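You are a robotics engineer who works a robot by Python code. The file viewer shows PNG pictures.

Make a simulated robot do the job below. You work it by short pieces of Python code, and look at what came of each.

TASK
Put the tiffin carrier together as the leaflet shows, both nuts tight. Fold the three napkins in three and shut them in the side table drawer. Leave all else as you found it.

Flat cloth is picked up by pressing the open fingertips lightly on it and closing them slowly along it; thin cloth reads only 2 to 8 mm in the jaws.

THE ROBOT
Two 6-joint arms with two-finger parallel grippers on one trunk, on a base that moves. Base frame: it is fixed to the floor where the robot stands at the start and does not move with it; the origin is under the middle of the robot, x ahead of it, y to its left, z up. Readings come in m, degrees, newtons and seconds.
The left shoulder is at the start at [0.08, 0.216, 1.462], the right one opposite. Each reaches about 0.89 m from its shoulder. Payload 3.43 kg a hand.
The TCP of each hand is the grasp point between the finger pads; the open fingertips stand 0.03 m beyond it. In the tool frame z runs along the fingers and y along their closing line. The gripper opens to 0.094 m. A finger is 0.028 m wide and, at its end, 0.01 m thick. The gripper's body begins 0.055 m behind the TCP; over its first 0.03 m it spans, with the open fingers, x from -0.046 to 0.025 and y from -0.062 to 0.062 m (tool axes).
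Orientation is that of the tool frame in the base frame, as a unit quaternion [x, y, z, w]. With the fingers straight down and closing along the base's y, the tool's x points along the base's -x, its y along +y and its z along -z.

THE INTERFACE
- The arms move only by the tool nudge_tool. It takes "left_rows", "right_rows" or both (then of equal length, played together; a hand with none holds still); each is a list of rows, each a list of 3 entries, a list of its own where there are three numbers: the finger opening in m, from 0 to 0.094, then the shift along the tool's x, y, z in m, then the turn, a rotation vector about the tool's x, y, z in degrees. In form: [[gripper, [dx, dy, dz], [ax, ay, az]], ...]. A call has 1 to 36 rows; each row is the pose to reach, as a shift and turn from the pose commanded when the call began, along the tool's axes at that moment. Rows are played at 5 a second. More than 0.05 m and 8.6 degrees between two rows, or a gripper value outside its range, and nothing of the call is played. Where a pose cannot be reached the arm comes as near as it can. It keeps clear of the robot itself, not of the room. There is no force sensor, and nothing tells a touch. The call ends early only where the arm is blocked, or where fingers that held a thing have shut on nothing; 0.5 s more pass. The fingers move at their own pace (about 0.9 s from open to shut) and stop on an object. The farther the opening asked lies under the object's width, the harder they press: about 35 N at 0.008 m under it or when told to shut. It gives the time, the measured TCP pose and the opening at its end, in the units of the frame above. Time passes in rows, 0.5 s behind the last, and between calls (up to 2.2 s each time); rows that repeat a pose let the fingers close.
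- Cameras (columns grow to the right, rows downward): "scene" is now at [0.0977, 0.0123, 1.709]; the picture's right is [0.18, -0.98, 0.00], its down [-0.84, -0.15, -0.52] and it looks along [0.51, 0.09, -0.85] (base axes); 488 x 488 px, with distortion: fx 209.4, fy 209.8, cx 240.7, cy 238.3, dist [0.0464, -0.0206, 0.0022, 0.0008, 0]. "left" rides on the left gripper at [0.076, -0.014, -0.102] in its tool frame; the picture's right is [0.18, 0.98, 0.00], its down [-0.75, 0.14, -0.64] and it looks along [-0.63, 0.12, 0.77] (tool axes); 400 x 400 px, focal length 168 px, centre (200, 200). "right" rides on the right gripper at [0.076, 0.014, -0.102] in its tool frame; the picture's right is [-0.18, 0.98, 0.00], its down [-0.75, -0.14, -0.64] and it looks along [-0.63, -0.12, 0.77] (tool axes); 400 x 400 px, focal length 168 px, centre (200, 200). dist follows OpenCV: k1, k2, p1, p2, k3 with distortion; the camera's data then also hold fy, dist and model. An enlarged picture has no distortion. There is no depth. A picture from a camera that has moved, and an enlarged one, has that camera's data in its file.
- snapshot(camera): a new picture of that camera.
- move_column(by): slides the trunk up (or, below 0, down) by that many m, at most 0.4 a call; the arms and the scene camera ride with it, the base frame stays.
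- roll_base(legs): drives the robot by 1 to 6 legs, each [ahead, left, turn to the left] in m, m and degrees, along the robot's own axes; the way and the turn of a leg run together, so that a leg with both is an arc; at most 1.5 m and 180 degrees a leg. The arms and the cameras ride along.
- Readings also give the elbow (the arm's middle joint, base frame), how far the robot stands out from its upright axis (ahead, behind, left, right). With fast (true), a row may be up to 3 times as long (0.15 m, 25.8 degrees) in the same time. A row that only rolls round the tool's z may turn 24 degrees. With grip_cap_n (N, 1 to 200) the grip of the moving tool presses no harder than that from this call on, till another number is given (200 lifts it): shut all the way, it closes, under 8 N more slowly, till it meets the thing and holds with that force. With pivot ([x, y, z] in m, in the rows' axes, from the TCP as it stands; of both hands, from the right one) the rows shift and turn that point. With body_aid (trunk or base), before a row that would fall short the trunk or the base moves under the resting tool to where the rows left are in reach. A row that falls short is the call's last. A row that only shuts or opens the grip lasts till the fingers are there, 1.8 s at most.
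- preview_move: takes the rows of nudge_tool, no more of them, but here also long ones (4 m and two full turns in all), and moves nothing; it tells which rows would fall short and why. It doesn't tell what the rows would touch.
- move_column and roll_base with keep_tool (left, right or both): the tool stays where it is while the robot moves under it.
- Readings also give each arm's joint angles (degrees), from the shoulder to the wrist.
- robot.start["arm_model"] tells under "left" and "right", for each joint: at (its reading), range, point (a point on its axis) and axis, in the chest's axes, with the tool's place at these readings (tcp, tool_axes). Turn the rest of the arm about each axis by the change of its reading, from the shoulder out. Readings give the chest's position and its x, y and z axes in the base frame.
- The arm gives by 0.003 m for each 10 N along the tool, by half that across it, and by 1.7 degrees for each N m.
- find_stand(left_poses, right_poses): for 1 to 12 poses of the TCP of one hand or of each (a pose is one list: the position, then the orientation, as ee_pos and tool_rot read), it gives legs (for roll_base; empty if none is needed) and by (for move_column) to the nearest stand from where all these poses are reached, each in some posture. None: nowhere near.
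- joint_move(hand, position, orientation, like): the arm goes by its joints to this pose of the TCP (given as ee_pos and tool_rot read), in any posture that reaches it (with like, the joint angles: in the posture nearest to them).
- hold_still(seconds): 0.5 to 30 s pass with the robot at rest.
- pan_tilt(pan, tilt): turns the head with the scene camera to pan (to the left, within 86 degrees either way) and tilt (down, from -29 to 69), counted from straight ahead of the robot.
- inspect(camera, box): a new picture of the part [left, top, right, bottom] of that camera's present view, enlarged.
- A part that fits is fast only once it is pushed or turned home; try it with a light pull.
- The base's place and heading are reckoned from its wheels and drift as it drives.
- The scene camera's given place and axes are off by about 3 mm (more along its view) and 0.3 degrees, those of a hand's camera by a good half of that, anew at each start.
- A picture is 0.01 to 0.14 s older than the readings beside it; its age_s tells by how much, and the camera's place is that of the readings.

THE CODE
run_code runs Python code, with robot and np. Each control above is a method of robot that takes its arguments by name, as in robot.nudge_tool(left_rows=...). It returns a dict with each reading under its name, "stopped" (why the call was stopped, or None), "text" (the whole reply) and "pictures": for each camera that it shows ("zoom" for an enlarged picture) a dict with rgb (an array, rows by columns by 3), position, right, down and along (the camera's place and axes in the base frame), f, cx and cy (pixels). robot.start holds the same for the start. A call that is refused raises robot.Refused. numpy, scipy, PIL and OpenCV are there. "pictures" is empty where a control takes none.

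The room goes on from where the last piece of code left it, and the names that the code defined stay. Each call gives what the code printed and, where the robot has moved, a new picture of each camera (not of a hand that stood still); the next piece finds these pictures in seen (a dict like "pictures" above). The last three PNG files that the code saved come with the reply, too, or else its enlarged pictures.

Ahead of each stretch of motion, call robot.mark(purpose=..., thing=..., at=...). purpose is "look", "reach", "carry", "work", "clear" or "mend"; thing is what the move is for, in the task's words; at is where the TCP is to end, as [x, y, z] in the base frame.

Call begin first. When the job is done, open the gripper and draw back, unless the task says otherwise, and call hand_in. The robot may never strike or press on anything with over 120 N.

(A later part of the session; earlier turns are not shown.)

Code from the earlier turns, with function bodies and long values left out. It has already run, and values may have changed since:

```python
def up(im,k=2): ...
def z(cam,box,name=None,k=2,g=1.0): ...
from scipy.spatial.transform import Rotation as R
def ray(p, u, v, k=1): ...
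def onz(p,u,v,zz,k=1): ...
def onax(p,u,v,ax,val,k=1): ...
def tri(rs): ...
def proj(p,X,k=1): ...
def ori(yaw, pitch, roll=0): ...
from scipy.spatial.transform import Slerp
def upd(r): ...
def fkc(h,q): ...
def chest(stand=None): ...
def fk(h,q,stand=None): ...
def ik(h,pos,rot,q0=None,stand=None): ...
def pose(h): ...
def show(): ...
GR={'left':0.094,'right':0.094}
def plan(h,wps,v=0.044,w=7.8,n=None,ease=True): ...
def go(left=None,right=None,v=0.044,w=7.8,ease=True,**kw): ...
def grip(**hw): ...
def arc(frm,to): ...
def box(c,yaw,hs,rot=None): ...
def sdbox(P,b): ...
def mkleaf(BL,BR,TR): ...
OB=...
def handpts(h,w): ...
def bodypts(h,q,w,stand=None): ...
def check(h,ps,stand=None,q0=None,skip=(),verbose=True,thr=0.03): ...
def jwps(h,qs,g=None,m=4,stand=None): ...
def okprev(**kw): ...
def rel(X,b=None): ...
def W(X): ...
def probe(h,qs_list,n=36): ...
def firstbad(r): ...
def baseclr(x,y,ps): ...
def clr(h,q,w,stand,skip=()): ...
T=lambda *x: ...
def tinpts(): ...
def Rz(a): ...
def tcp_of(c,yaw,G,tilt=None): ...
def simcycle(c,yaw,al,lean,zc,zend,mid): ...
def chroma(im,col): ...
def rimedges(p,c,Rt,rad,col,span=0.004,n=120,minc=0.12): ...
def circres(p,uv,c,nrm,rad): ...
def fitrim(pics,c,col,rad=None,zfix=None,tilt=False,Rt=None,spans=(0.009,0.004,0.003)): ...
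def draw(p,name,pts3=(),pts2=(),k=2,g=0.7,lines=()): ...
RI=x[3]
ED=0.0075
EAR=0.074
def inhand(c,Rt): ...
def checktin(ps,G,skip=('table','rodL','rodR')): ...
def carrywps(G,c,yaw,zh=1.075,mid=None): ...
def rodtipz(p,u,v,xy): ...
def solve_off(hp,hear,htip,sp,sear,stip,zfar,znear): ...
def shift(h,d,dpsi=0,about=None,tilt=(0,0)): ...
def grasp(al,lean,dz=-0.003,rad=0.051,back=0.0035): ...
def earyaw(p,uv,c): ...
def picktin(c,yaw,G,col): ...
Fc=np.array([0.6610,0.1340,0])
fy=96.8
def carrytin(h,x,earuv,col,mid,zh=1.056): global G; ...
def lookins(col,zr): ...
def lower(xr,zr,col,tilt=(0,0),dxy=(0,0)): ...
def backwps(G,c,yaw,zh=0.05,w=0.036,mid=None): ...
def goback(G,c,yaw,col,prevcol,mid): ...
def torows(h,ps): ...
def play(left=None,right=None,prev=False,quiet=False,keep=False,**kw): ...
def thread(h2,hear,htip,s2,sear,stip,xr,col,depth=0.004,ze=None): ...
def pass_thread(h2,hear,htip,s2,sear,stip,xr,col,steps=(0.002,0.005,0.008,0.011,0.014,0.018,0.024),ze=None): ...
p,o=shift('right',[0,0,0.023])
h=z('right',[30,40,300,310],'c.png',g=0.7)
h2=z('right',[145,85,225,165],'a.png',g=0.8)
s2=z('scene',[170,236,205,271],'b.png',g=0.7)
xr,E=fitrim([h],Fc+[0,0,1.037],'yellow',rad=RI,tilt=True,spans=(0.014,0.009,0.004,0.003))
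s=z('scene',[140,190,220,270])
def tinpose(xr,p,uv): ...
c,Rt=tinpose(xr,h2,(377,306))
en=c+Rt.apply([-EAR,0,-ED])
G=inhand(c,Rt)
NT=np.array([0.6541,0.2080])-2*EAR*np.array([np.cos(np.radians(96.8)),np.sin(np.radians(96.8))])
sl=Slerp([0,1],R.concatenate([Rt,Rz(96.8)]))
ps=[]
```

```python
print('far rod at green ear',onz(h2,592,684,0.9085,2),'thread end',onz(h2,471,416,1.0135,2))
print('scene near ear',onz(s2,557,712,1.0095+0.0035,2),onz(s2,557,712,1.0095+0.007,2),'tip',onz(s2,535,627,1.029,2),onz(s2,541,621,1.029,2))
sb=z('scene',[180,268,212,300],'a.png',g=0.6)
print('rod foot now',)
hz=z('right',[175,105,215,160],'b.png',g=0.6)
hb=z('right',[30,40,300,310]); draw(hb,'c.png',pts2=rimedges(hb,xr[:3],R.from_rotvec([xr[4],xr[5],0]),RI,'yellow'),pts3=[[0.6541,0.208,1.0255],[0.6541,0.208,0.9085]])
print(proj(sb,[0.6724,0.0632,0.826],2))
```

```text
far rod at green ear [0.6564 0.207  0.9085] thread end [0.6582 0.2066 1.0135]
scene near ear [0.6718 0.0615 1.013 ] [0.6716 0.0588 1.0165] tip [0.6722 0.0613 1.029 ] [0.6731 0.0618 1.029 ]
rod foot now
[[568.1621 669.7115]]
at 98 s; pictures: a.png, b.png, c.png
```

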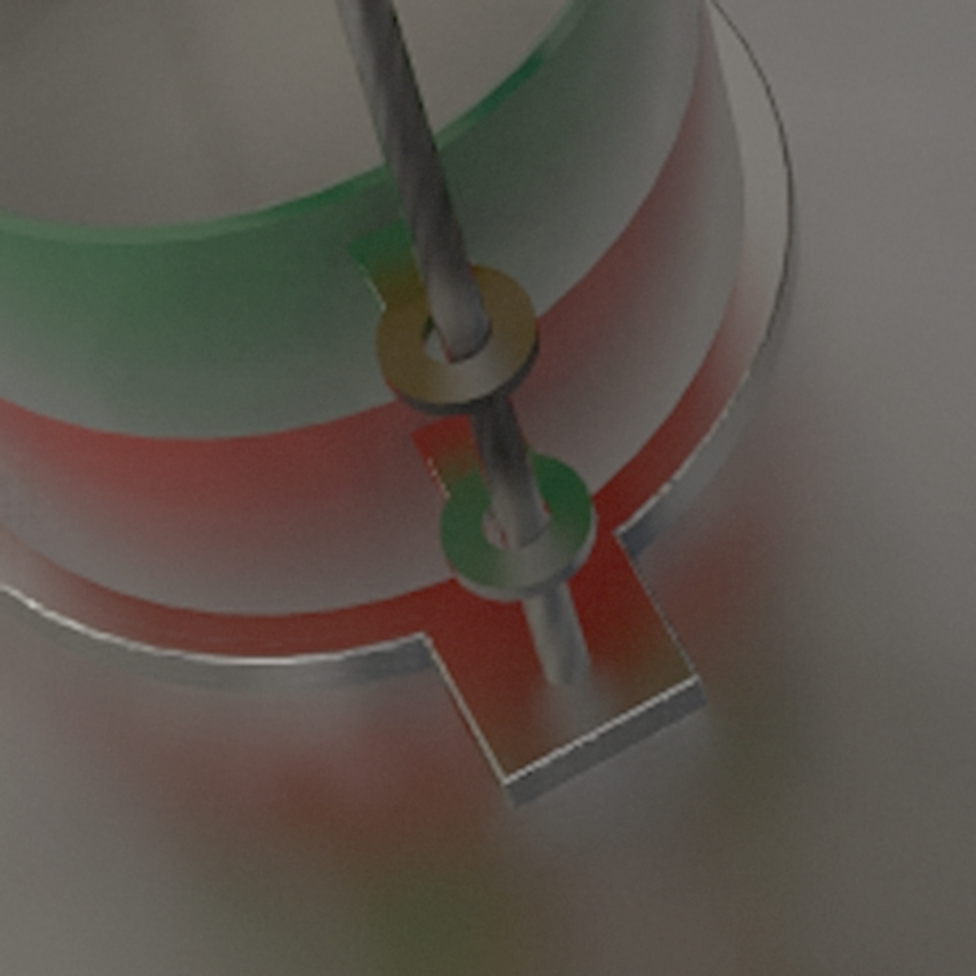

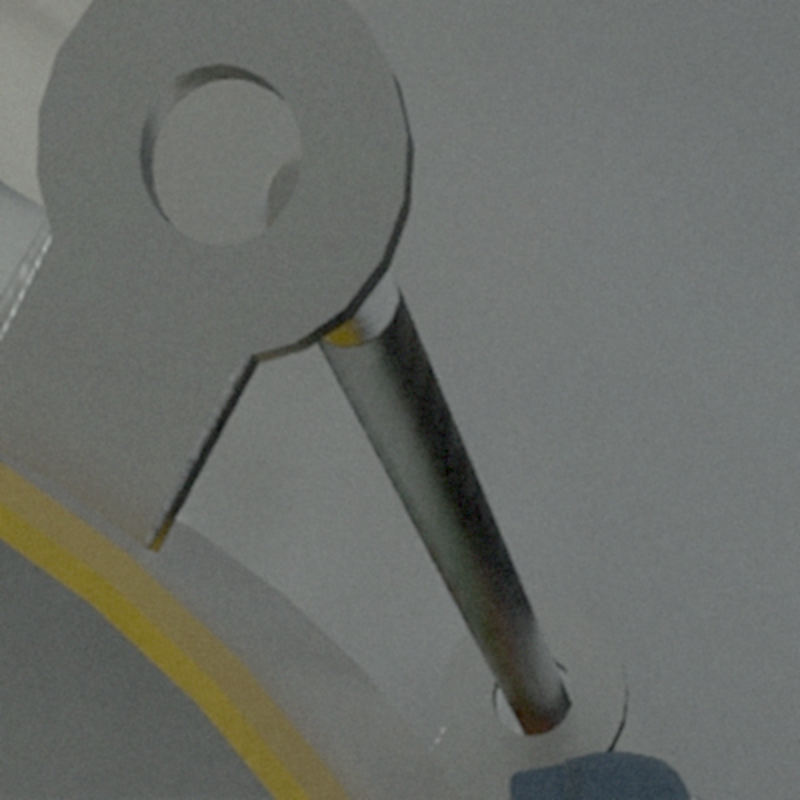

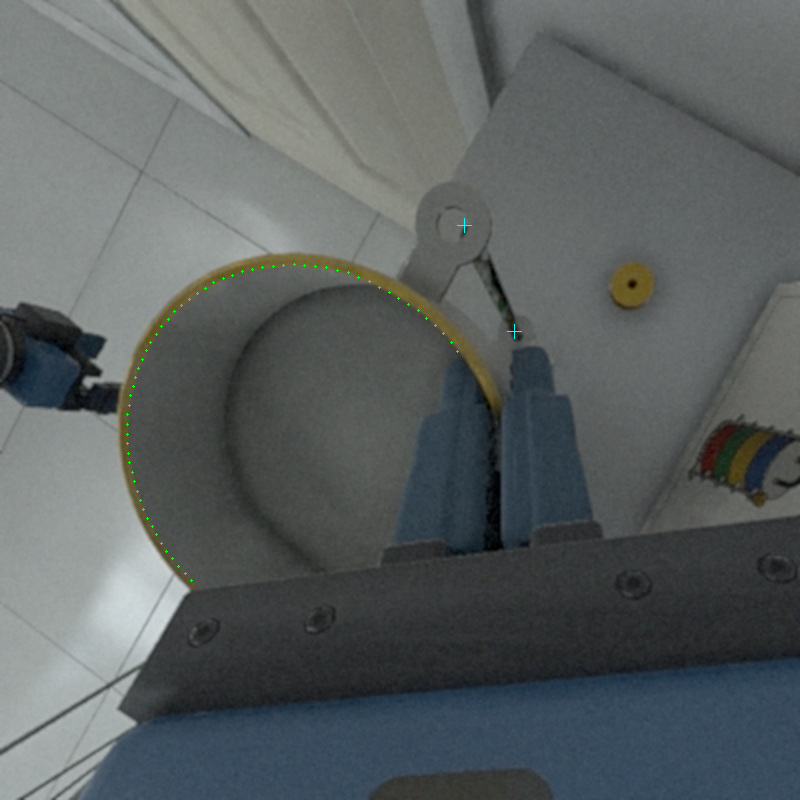

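```python
FT=np.array([0.6567,0.2072])
def aim(en_new,far,roll=0):
    ex=far-en_new; ex/=np.linalg.norm(ex); ey=np.cross([0,0,1],ex); ey/=np.linalg.norm(ey)
    return R.from_matrix(np.stack([ex,ey,np.cross(ex,ey)],1))*R.from_euler('x',roll,degrees=True)
print('roll now',Rt.as_euler('ZYX',degrees=True))
e1=np.r_[en[:2],1.020]; R1=aim(e1,np.r_[FT,1.0315],roll=1.5)
sl=Slerp([0,1],R.concatenate([Rt,R1])); ps=[]
for t in(0.2,0.45,0.7,0.9,1.0):
    Rr=sl(t); e=en+(e1-en)*t; cc=e-Rr.apply([-EAR,0,-ED]); ps.append((cc+Rr.apply(G[0]),Rr*G[1],0))
check('right',ps)
def lookins2(col,c,tilt0=R.identity()):
    h=z('right',[30,40,300,310])
    h2=z('right',[150,90,215,155],'a.png',g=0.8)
    s2=z('scene',[170,236,205,271],'b.png',g=0.7)
    xr,E=fitrim([h],c,col,rad=RI,tilt=True,spans=(0.012,0.008,0.004,0.003))
    return h2,s2,xr
if okprev(right=ps):
    play(right=ps); h2,s2,xr=lookins2('yellow',cc)
```

```text
roll now [94.4314 -8.8675  8.2935]
right 5 rows, ik err 0.0 q end [  -2.   32.    0.  107.   20. -113.  151.] min [  -2.   29.    0.  107.   20. -113.  151.] max [  -0.   32.    0.  108.   26. -107.  151.] step 2.0
   near: {('hand', 'rodL'): (0.027, 0)}
5 rows: every row is in reach
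right 5 rows; off mm [ 0.2  0.5 -0.1] deg [-0.07  0.08 -0.41] w 0.0078
yellow n [62] c [0.6616 0.1321 1.0331] r 0.05317 tilt [4.47 1.96] med mm 0.067
at 99 s; pictures: scene, right, a.png, b.png
```

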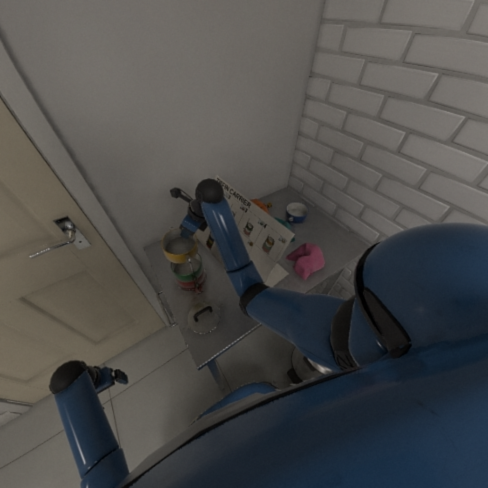

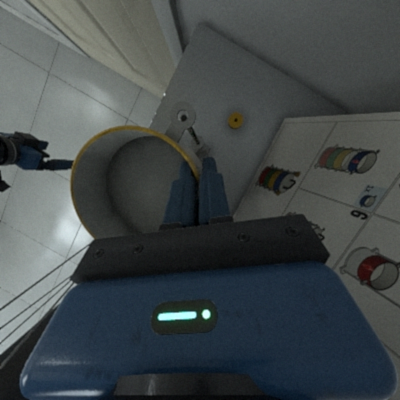

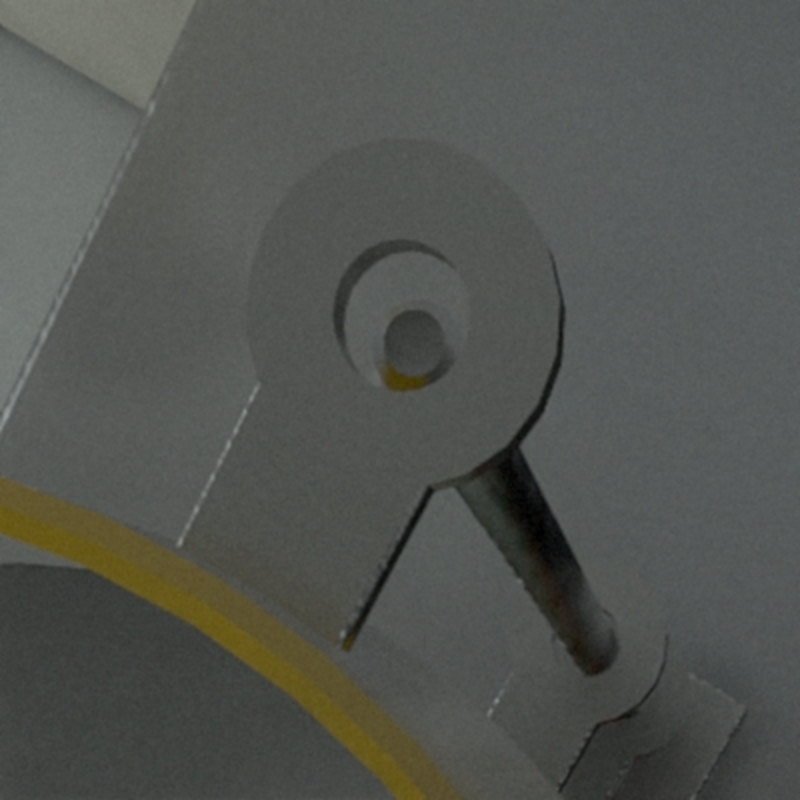

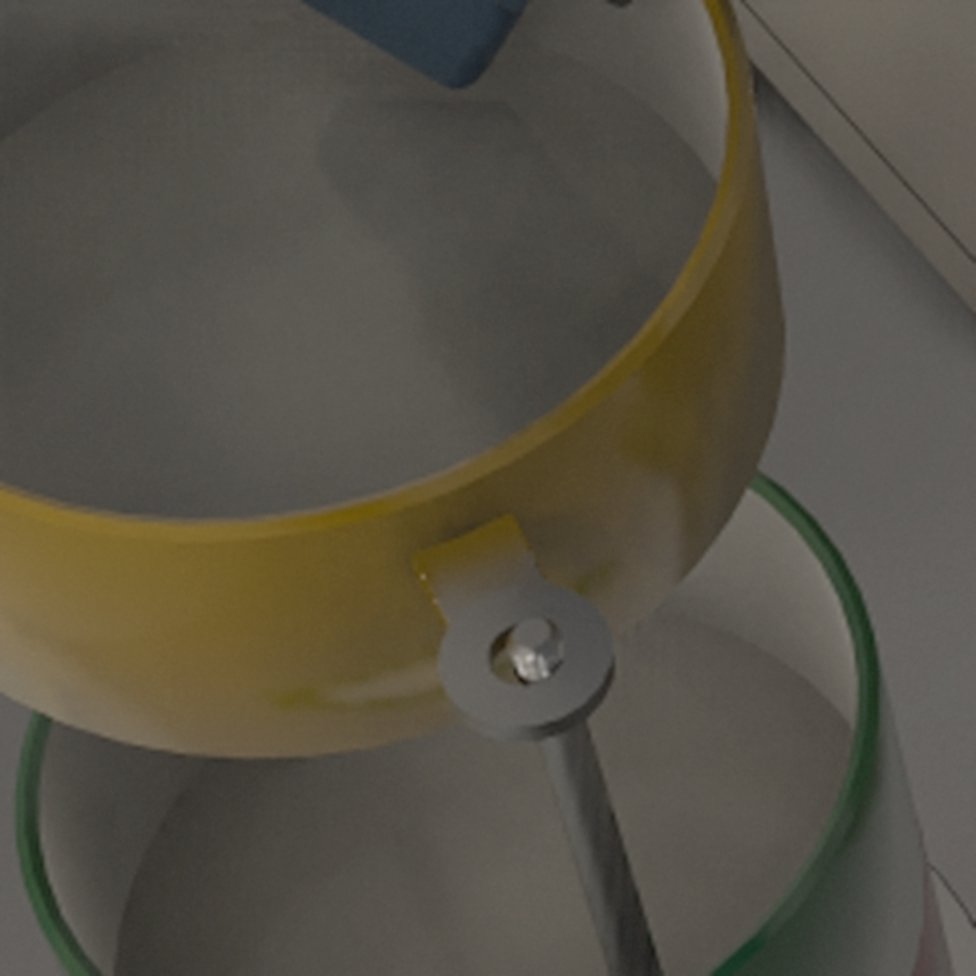

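```python
c,Rt=tinpose(xr,h2,(402,315)); G=inhand(c,Rt)
en=c+Rt.apply([-EAR,0,-ED]); ef=c+Rt.apply([EAR,0,-ED]); print(en,ef,onz(h2,414,342,1.0255,2))
def move_ears(en1,ef1,roll,ts):
    R1=aim(en1,ef1,roll); sl=Slerp([0,1],R.concatenate([Rt,R1])); ps=[]
    for t in ts:
        Rr=sl(t); m=(en+ef)/2*(1-t)+(en1+ef1)/2*t
        m[:2]=((en1+ef1)/2)[:2]*min(1,2.5*t)+((en+ef)/2)[:2]*(1-min(1,2.5*t))
        cc=m+Rr.apply([0,0,ED]); ps.append((cc+Rr.apply(G[0]),Rr*G[1],GR['right']))
    return ps,cc
ps,cc=move_ears(en+[0.0013,0,-0.002],np.r_[ef[:2]+[0.0001,0.0],1.0205],0.3,(0.2,0.4,0.6,0.8,1.0))
check('right',ps)
if okprev(right=ps):
    robot.mark(purpose='carry',thing='yellow tin',at=ps[-1][0].tolist())
    play(right=ps); h2,s2,xr=lookins2('yellow',cc)
```

```text
far ear [0.6569 0.2072 1.0316] radius 0.0749 yaw 93.41
[0.6656 0.059  1.0197] [0.657  0.2063 1.0315] [0.6565 0.2072 1.0255]
right 5 rows, ik err 0.0 q end [  -3.   33.    0.  104.   19. -115.  152.] min [  -3.   32.    0.  104.   19. -115.  152.] max [  -3.   33.    0.  106.   20. -113.  152.] step 1.0
   near: {('hand', 'rodL'): (0.029, 0)}
5 rows: every row is in reach
right 5 rows; off mm [-0.3  0.4  0.4] deg [ 0.03 -0.11  0.12] w 0.0078
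yellow n [62] c [0.6618 0.1328 1.0269] r 0.05317 tilt [1.08 0.09] med mm 0.063
at 100 s; pictures: scene, right, a.png, b.png
```

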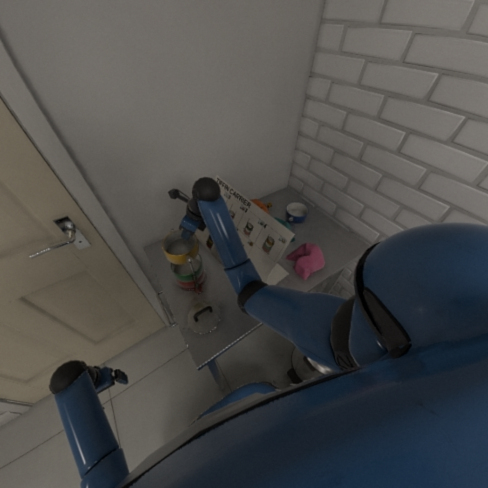

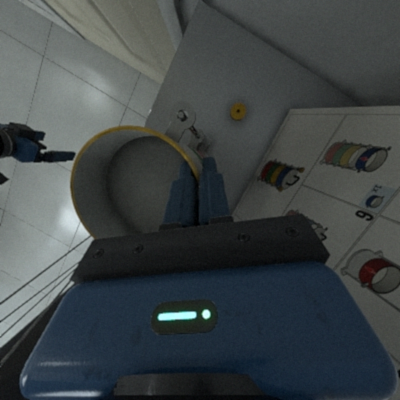

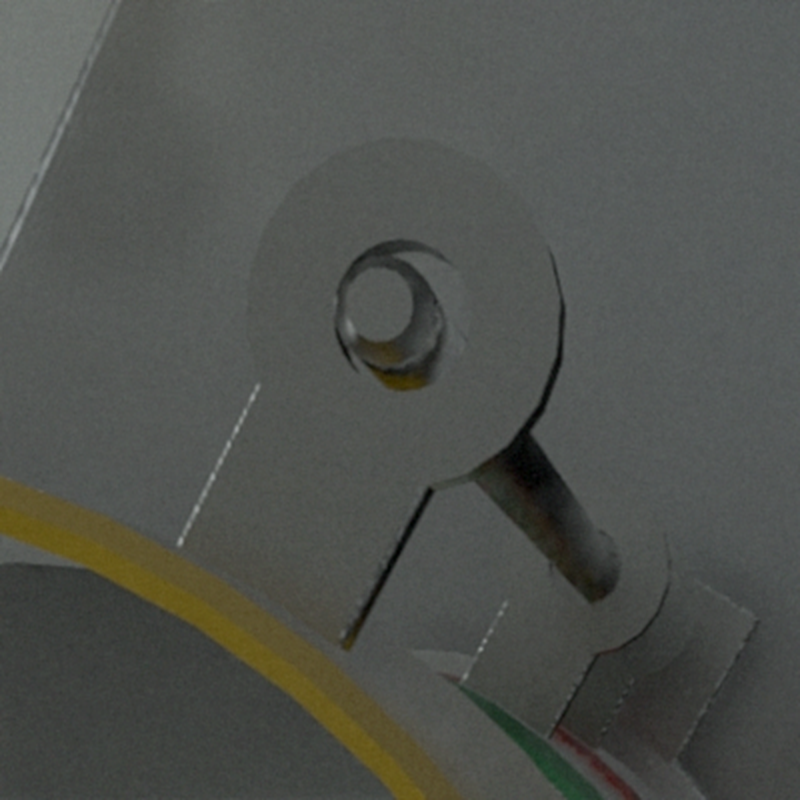

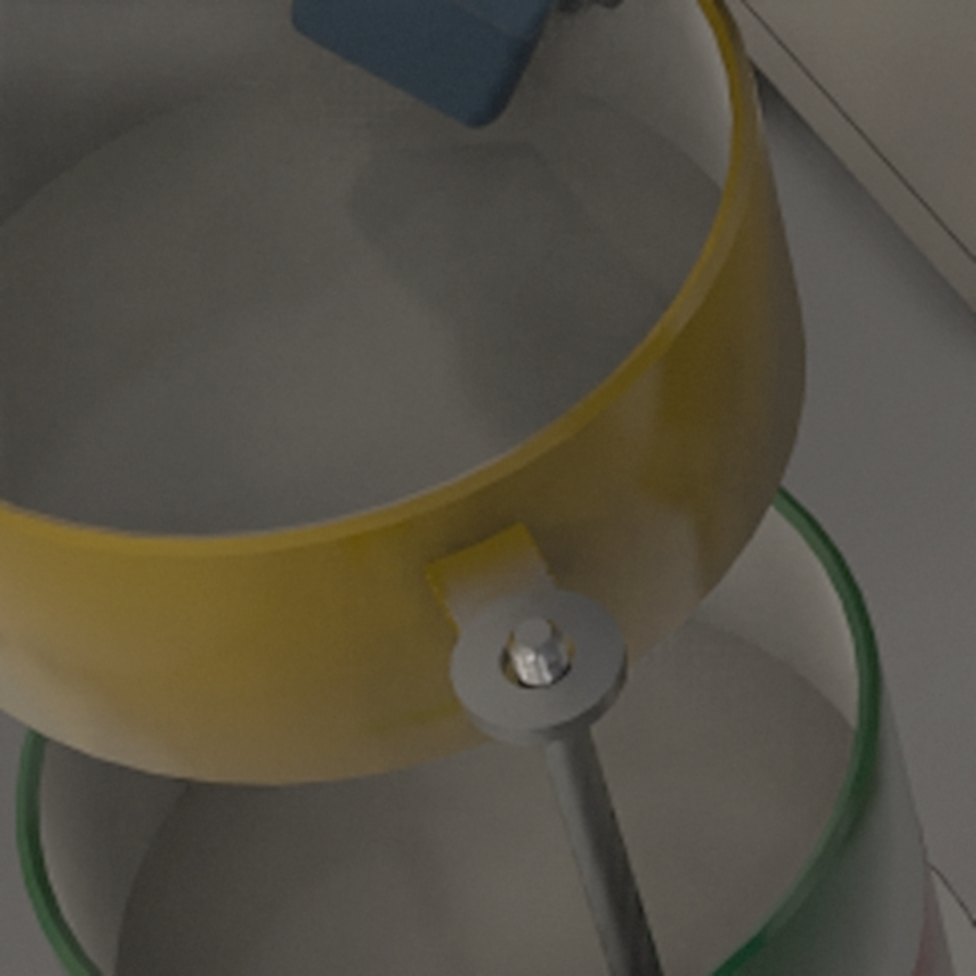

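```python
p,o=shift('right',[0,-0.0005,0],0,about=xr[:3]-[0,0,ED],tilt=(-0.5,0))
play(right=[(p-[0,0,k],o,0) for k in(0.002,0.005,0.008,0.011,0.014)])
e=pose('right')[0][2]-(p[2]-0.014)
h2,s2,xr=lookins2('yellow',xr[:3]-[0,0,0.014])
if e<0.0012 and abs(xr[4])<0.025 and abs(xr[5])<0.025:
    x=lower(xr,0.9585,'yellow',tilt=-0.7*np.degrees(xr[4:6]))
```

```text
right 5 rows; off mm [ 0.1 -0.8  3.3] deg [ 0.91  0.71 -0.  ] w 0.0078
yellow n [62] c [0.6617 0.1316 1.0163] r 0.05317 tilt [1.56 0.78] med mm 0.052
at 102 s; pictures: scene, right, a.png, b.png
```

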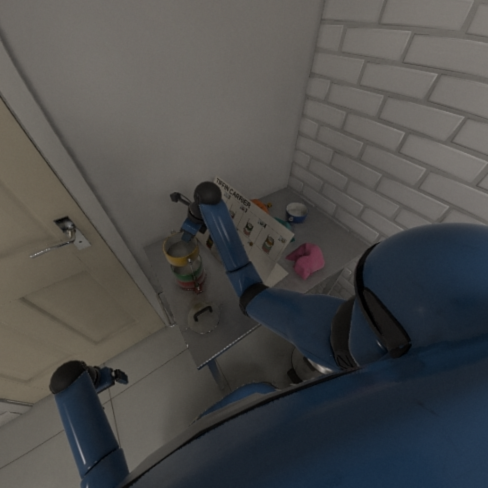

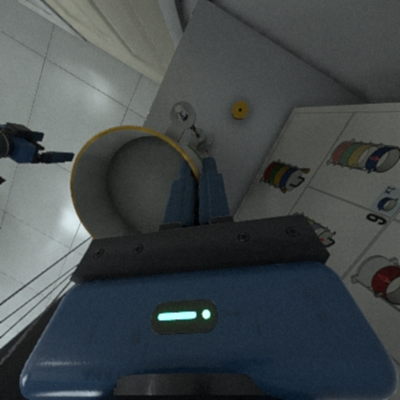

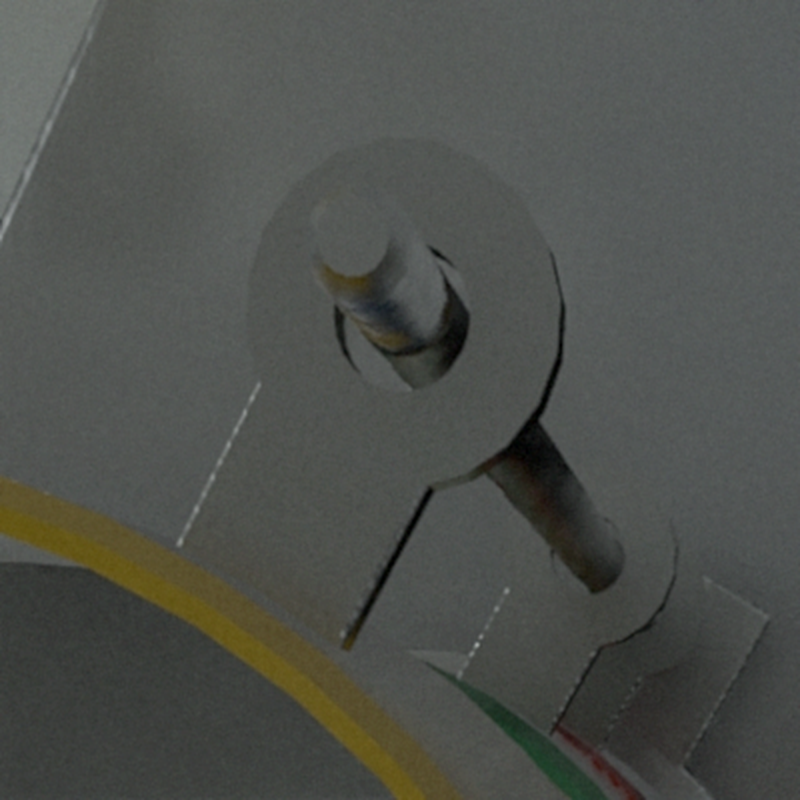

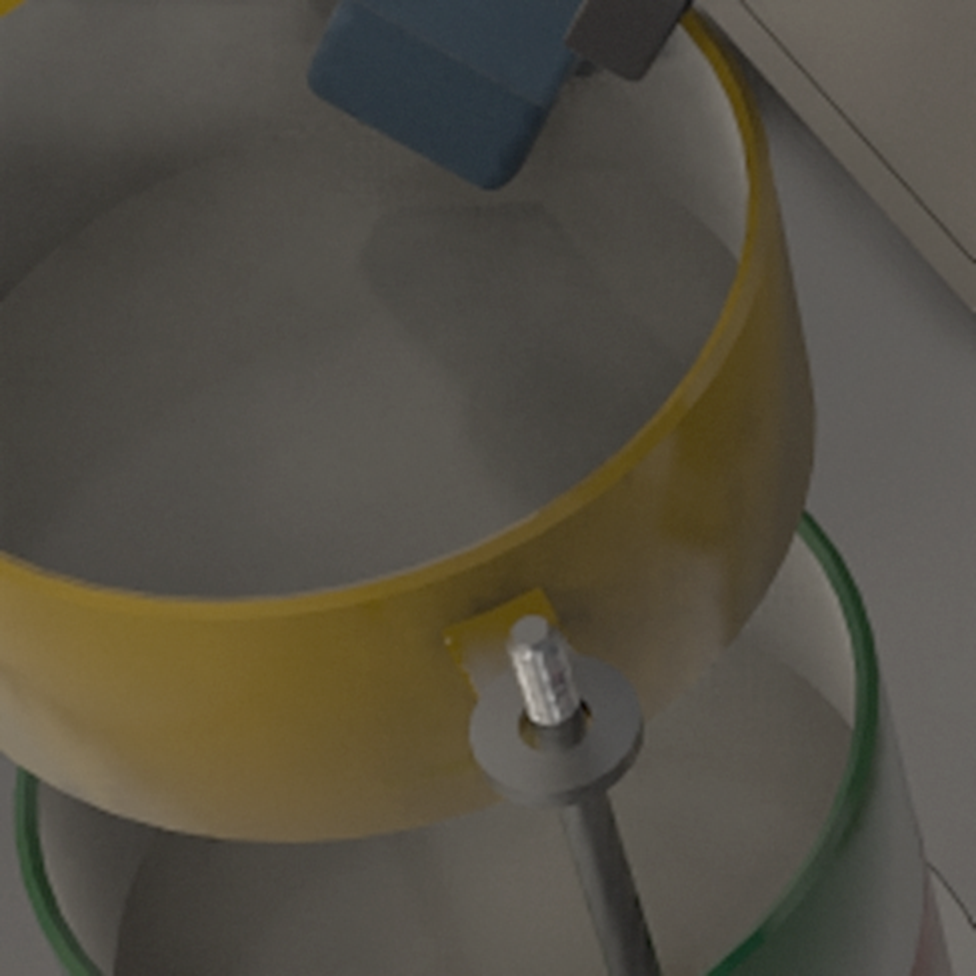

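```python
print(onz(h2,414,308,1.011,2)-onz(h2,402,315,1.011,2), onz(s2,556,722,1.011,2)-onz(s2,555,729,1.011,2))
p,o=shift('right',[0.0,0.0006,0])
play(right=[(p+[0,0,k],o,0) for k in(0.0055,0.003,0.0005,-0.002,-0.005)],quiet=True)
e=pose('right')[0][2]-(p[2]-0.005-0.0033); print('e',e)
h2,s2,xr=lookins2('yellow',xr[:3]-[0,0,0.008])
```

```text
[0.0004 0.0007 0.    ] [0.0004 0.0009 0.    ]
right 5 rows; off mm [ 0.   0.7 -3.9] deg [-0.83 -0.56  0.15] w 0.0078
e -0.000600000000000156
yellow n [62] c [0.6618 0.1331 1.0075] r 0.05317 tilt [0.81 0.14] med mm 0.062
at 103 s; pictures: scene, right, a.png, b.png
```

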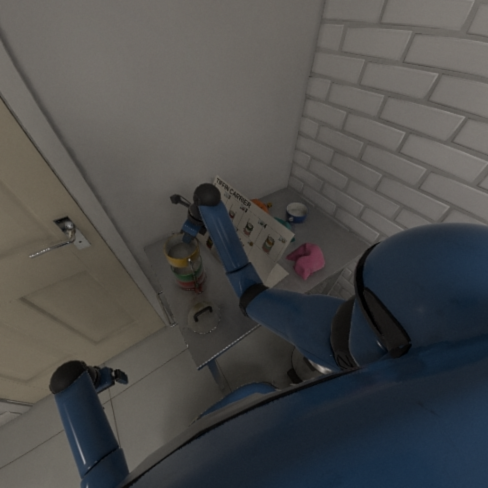

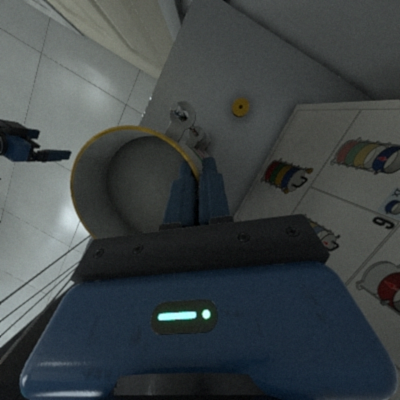

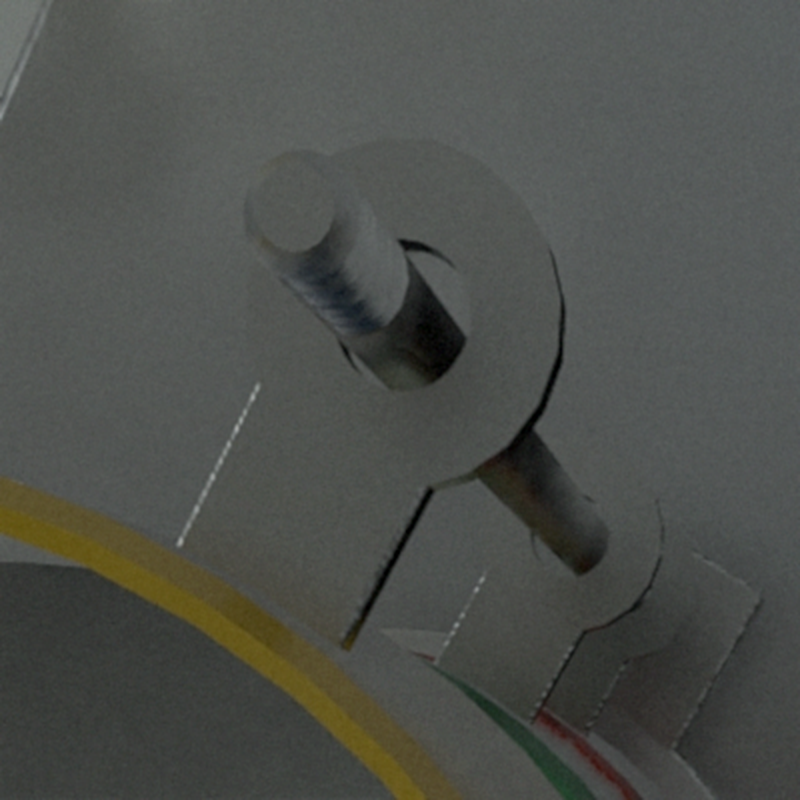

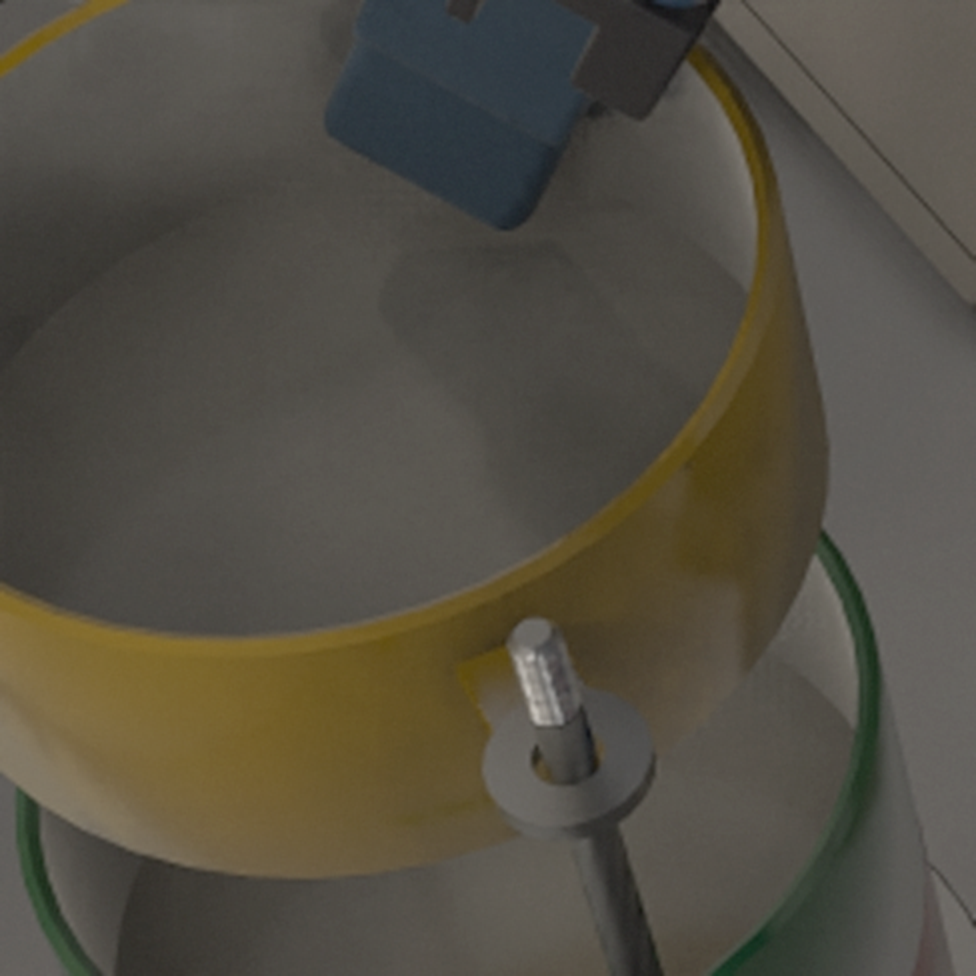

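```python
x=lower(xr,0.9585,'yellow',tilt=(-0.3,0),dxy=(0,-0.0002))
```

```text
right 5 rows; off mm [ 0.2 -0.2  2.4] deg [-0.18  0.07 -0.01] w 0.0078
yellow n [62] c [0.6618 0.1325 0.9609] r 0.05317 tilt [-0.08  0.4 ] med mm 0.087
at 104 s; pictures: scene, right, a.png, b.png
```

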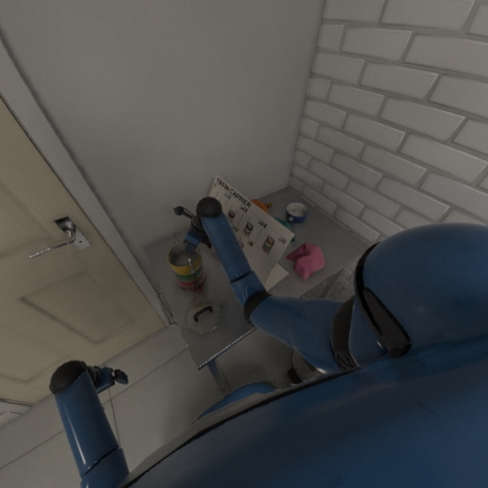

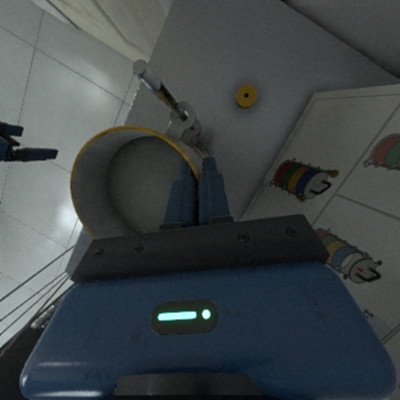

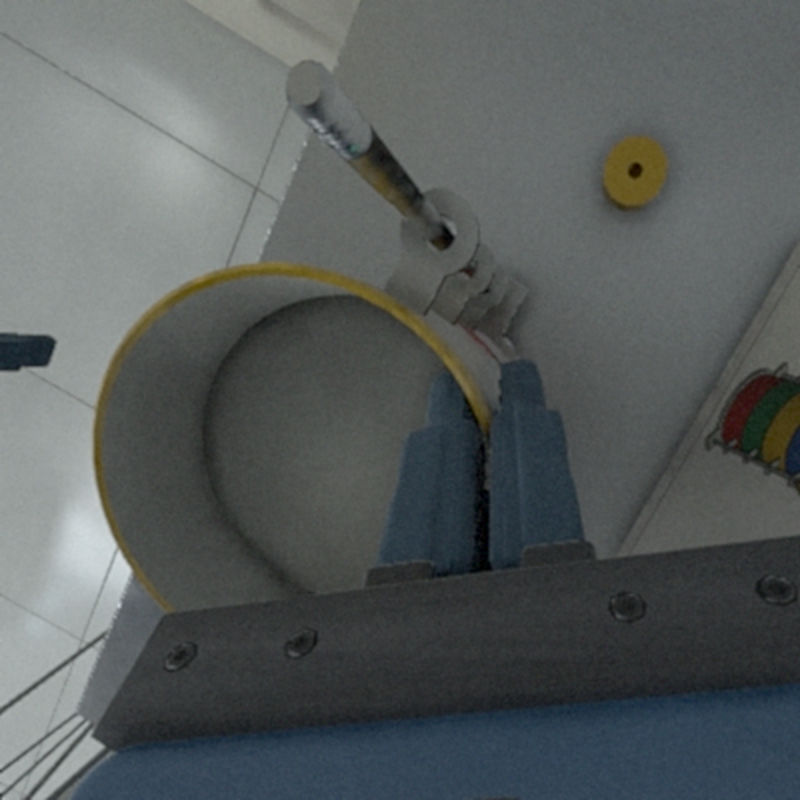

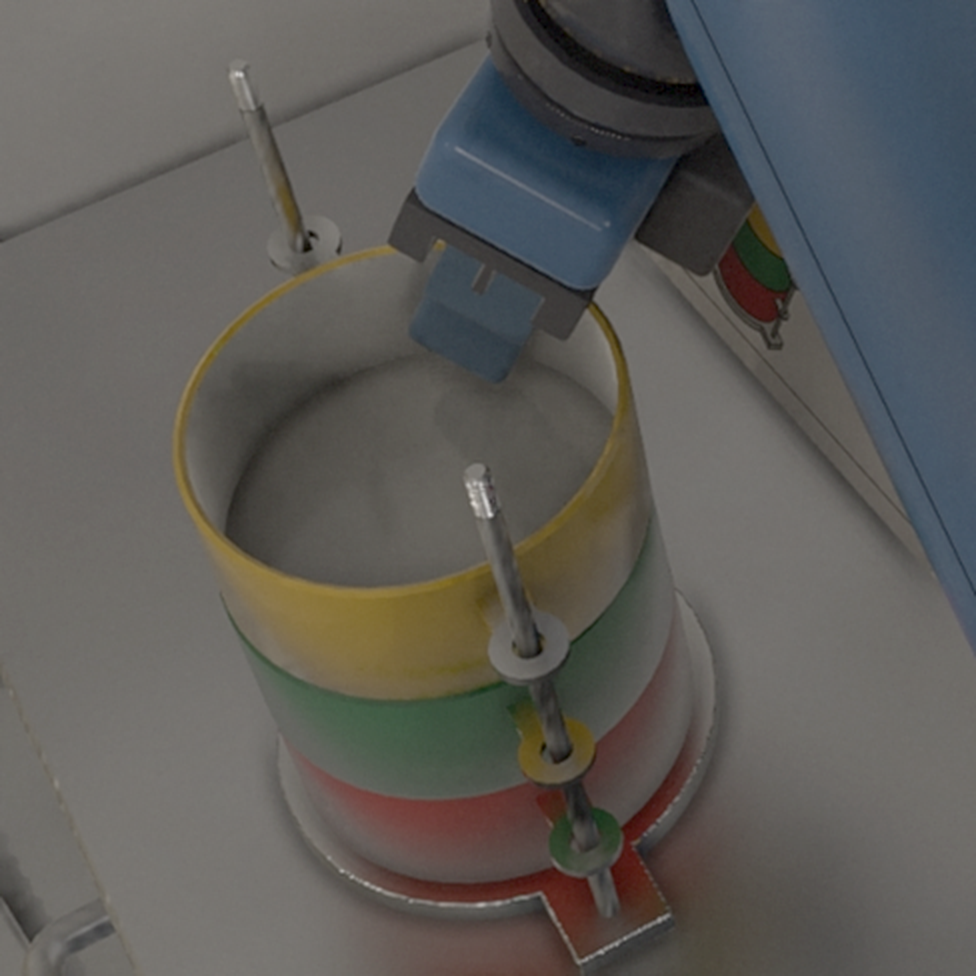

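```python
h=z('right',[40,40,300,300])
print('tip',[onz(h,305,85,zz,2) for zz in(1.0245,1.0255,1.027)],'rod at ear',onz(h,439,231,0.9534,2),'nut1',onz(h,635,170,0.839,2))
Gb=grasp(28,44,dz=-0.002); cb=np.array([1.2558,0.2386,0.8635])
def backwps(G,c,yaw,zh=0.05,w=0.036,mid=None):
    p,o=pose('right')
    way=[(np.array(m[:3]),yaw+(fy-yaw)*m[3]) for m in mid]
    return [(np.r_[p[:2],1.0],o,w),(np.r_[p[:2]+[0.008,0.005],1.085],ori(130,42,180),w)]+[tcp_of(cc,yy,G)+(w,) for cc,yy in way]+[tcp_of(np.array(c)+[0,0,zh],yaw,G)+(w,)]
h,x=goback(Gb,cb,28.5,'blue','yellow',[(0.78,0.25,1.205,0.9),(1.01,0.31,1.26,0.55),(1.2,0.25,1.14,0.2)])
```

```text
tip [array([0.657 , 0.2067, 1.0245]), array([0.6576, 0.2066, 1.0255]), array([0.6585, 0.2064, 1.027 ])] rod at ear [0.6565 0.2076 0.9534] nut1 [0.6776 0.2816 0.839 ]
right 26 rows, ik err 0.0 q end [ 44.  46.   0.  50.   7. -53. 170.] min [  -3.   29.    0.   50.    7. -112.  149.] max [ 45.  69.   0. 113.  26. -53. 170.] step 7.0
   near: {('hand', 'rodR'): (0.044, 0), ('hand', 'rodL'): (0.03, 2), ('upper', 'leaf'): (0.034, 10), ('fore', 'leaf'): (0.041, 21)}
26 rows: every row is in reach
{'right': 0.0339} None
right 26 rows; off mm [-0.1 -0.2 -2.2] deg [0.03 0.22 0.25] w 0.0371
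blue n [85] c [1.2562 0.2388 0.861 ] r 0.05317 tilt [0. 0.] med mm 0.12
at 110 s; pictures: scene, right, a.png, b.png
```

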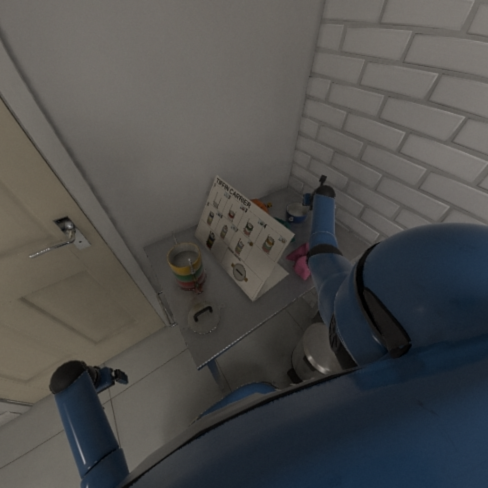

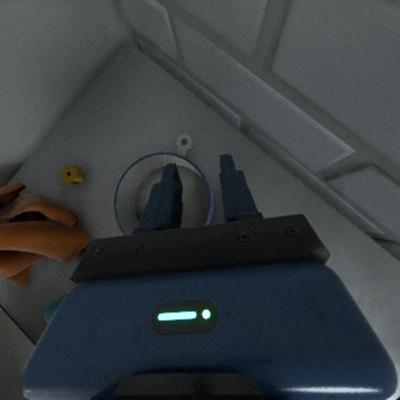

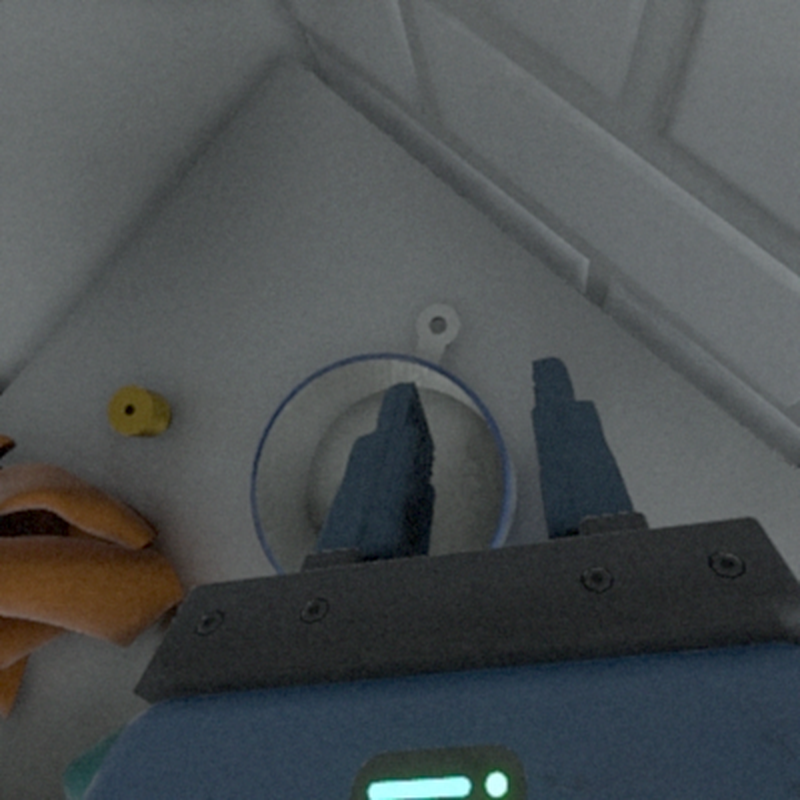

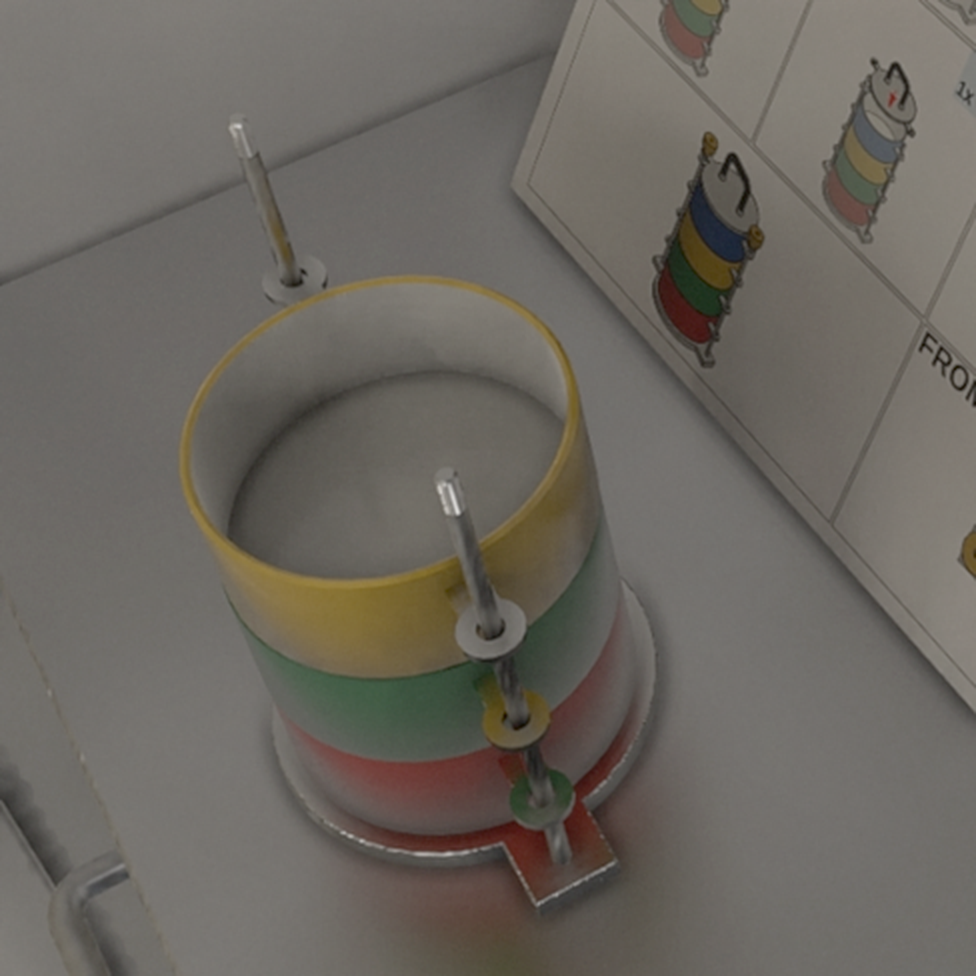

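```python
x,E=fitrim([h],cb,'blue',zfix=0.8635)
cb=x[:3].copy(); yb=earyaw(h,(438,324),cb); print(yb,'nut2',onz(h,129,410,0.839,2))
Gb=grasp(29,44,dz=-0.002,back=0.004)
h,x=picktin(cb,yb,Gb,'blue')
```

```text
blue n [85] c [1.2568 0.238  0.8635] r 0.05243 tilt [0. 0.] med mm 0.124
ear [1.3204 0.2741 0.856 ] 0.07316033639991626
29.559805591729162 nut2 [1.1774 0.3601 0.839 ]
right 4 rows, ik err 0.0 q end [ 45.  49.   0.  35.  11. -41. 164.] min [ 45.  47.   0.  35.   9. -50. 164.] max [ 45.  49.   0.  47.  11. -41. 167.] step 5.0
   near: {('hand', 'table'): (0.01, 3)}
4 rows: every row is in reach
right 8 rows; off mm [ 0.4 -0.4  0.1] deg [-0.03  0.01 -0.35] w 0.0117
blue n [83] c [1.2584 0.2396 0.862 ] r 0.05317 tilt [-0.18  0.3 ] med mm 0.102
at 113 s; pictures: scene, right, a.png
```

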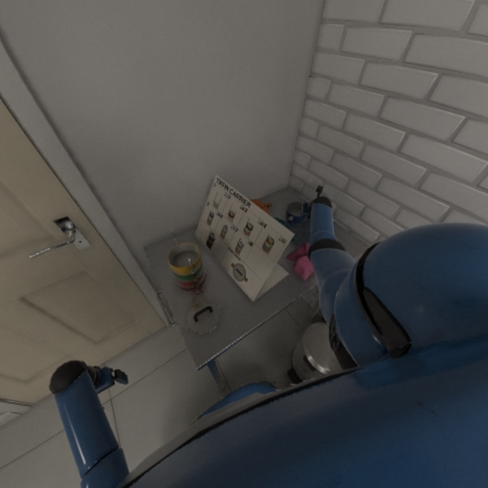

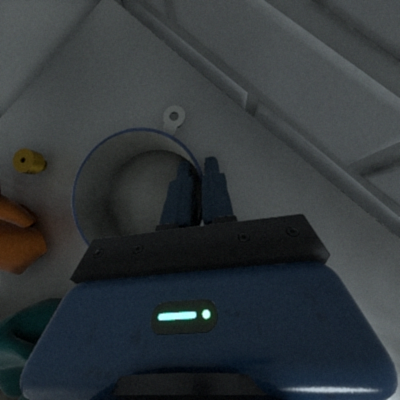

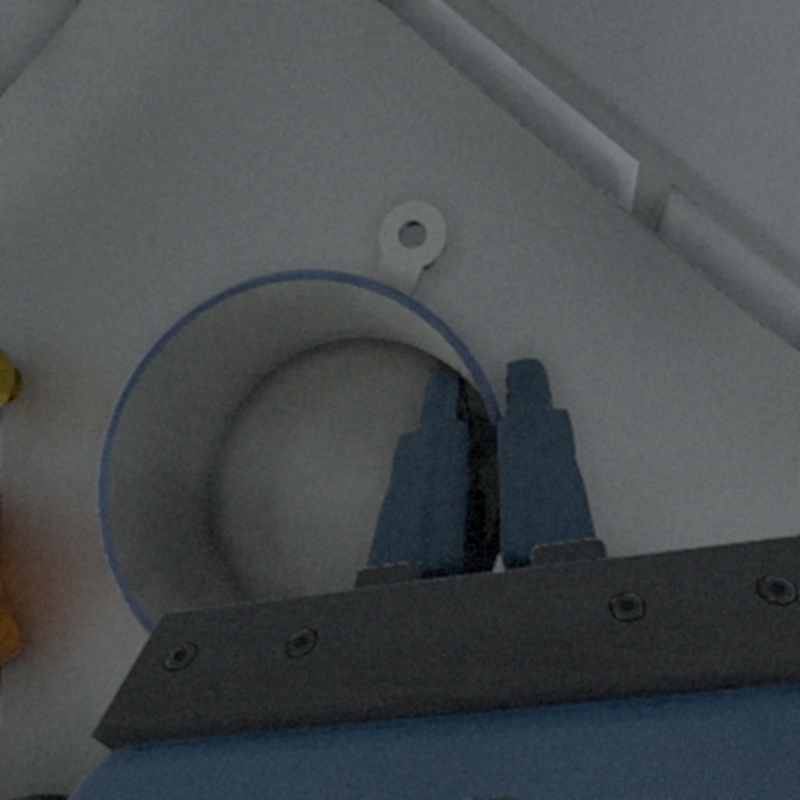

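```python
Fc=np.array([0.6616,0.1328,0]); fy=94.2
OB['rodR']=box((0.671,0.060,0.925),0,(0.003,0.003,0.102));OB['rodL']=box((0.6566,0.2073,0.925),0,(0.003,0.003,0.102))
h2,s2,xr=carrytin(h,x,(412,234),'blue',[(1.245,0.24,1.0,0.04),(1.2,0.25,1.15,0.2),(1.01,0.31,1.26,0.55),(0.78,0.25,1.205,0.9)],zh=1.056)
print(proj(h2,[0.6566,0.2071,1.025],2))
```

```text
ear [1.3236 0.2735 0.8545] 0.07345933865039331
right 25 rows, ik err 0.0 q end [  -1.   24.    0.  118.   21. -102.  161.] min [  -1.   24.    0.   42.    9. -111.  159.] max [ 45.  69.   0. 119.  26. -47. 167.] step 9.0
   near: {('hand', 'table'): (0.034, 0), ('hand', 'rodR'): (0.049, 24), ('hand', 'rodL'): (0.039, 24), ('upper', 'leaf'): (0.034, 15), ('fore', 'leaf'): (0.041, 4)}
   tin near: {'teal': (0.02, 0)}
25 rows: every row is in reach
right 25 rows; off mm [-0.7  0.1 -0.4] deg [ 0.12 -0.04 -0.  ] w 0.0117
blue n [80] c [0.6632 0.132  1.056 ] r 0.05317 tilt [ 0.04 -0.03] med mm 0.088
[[353.5437 423.6918]]
at 118 s; pictures: scene, right, a.png, b.png
```

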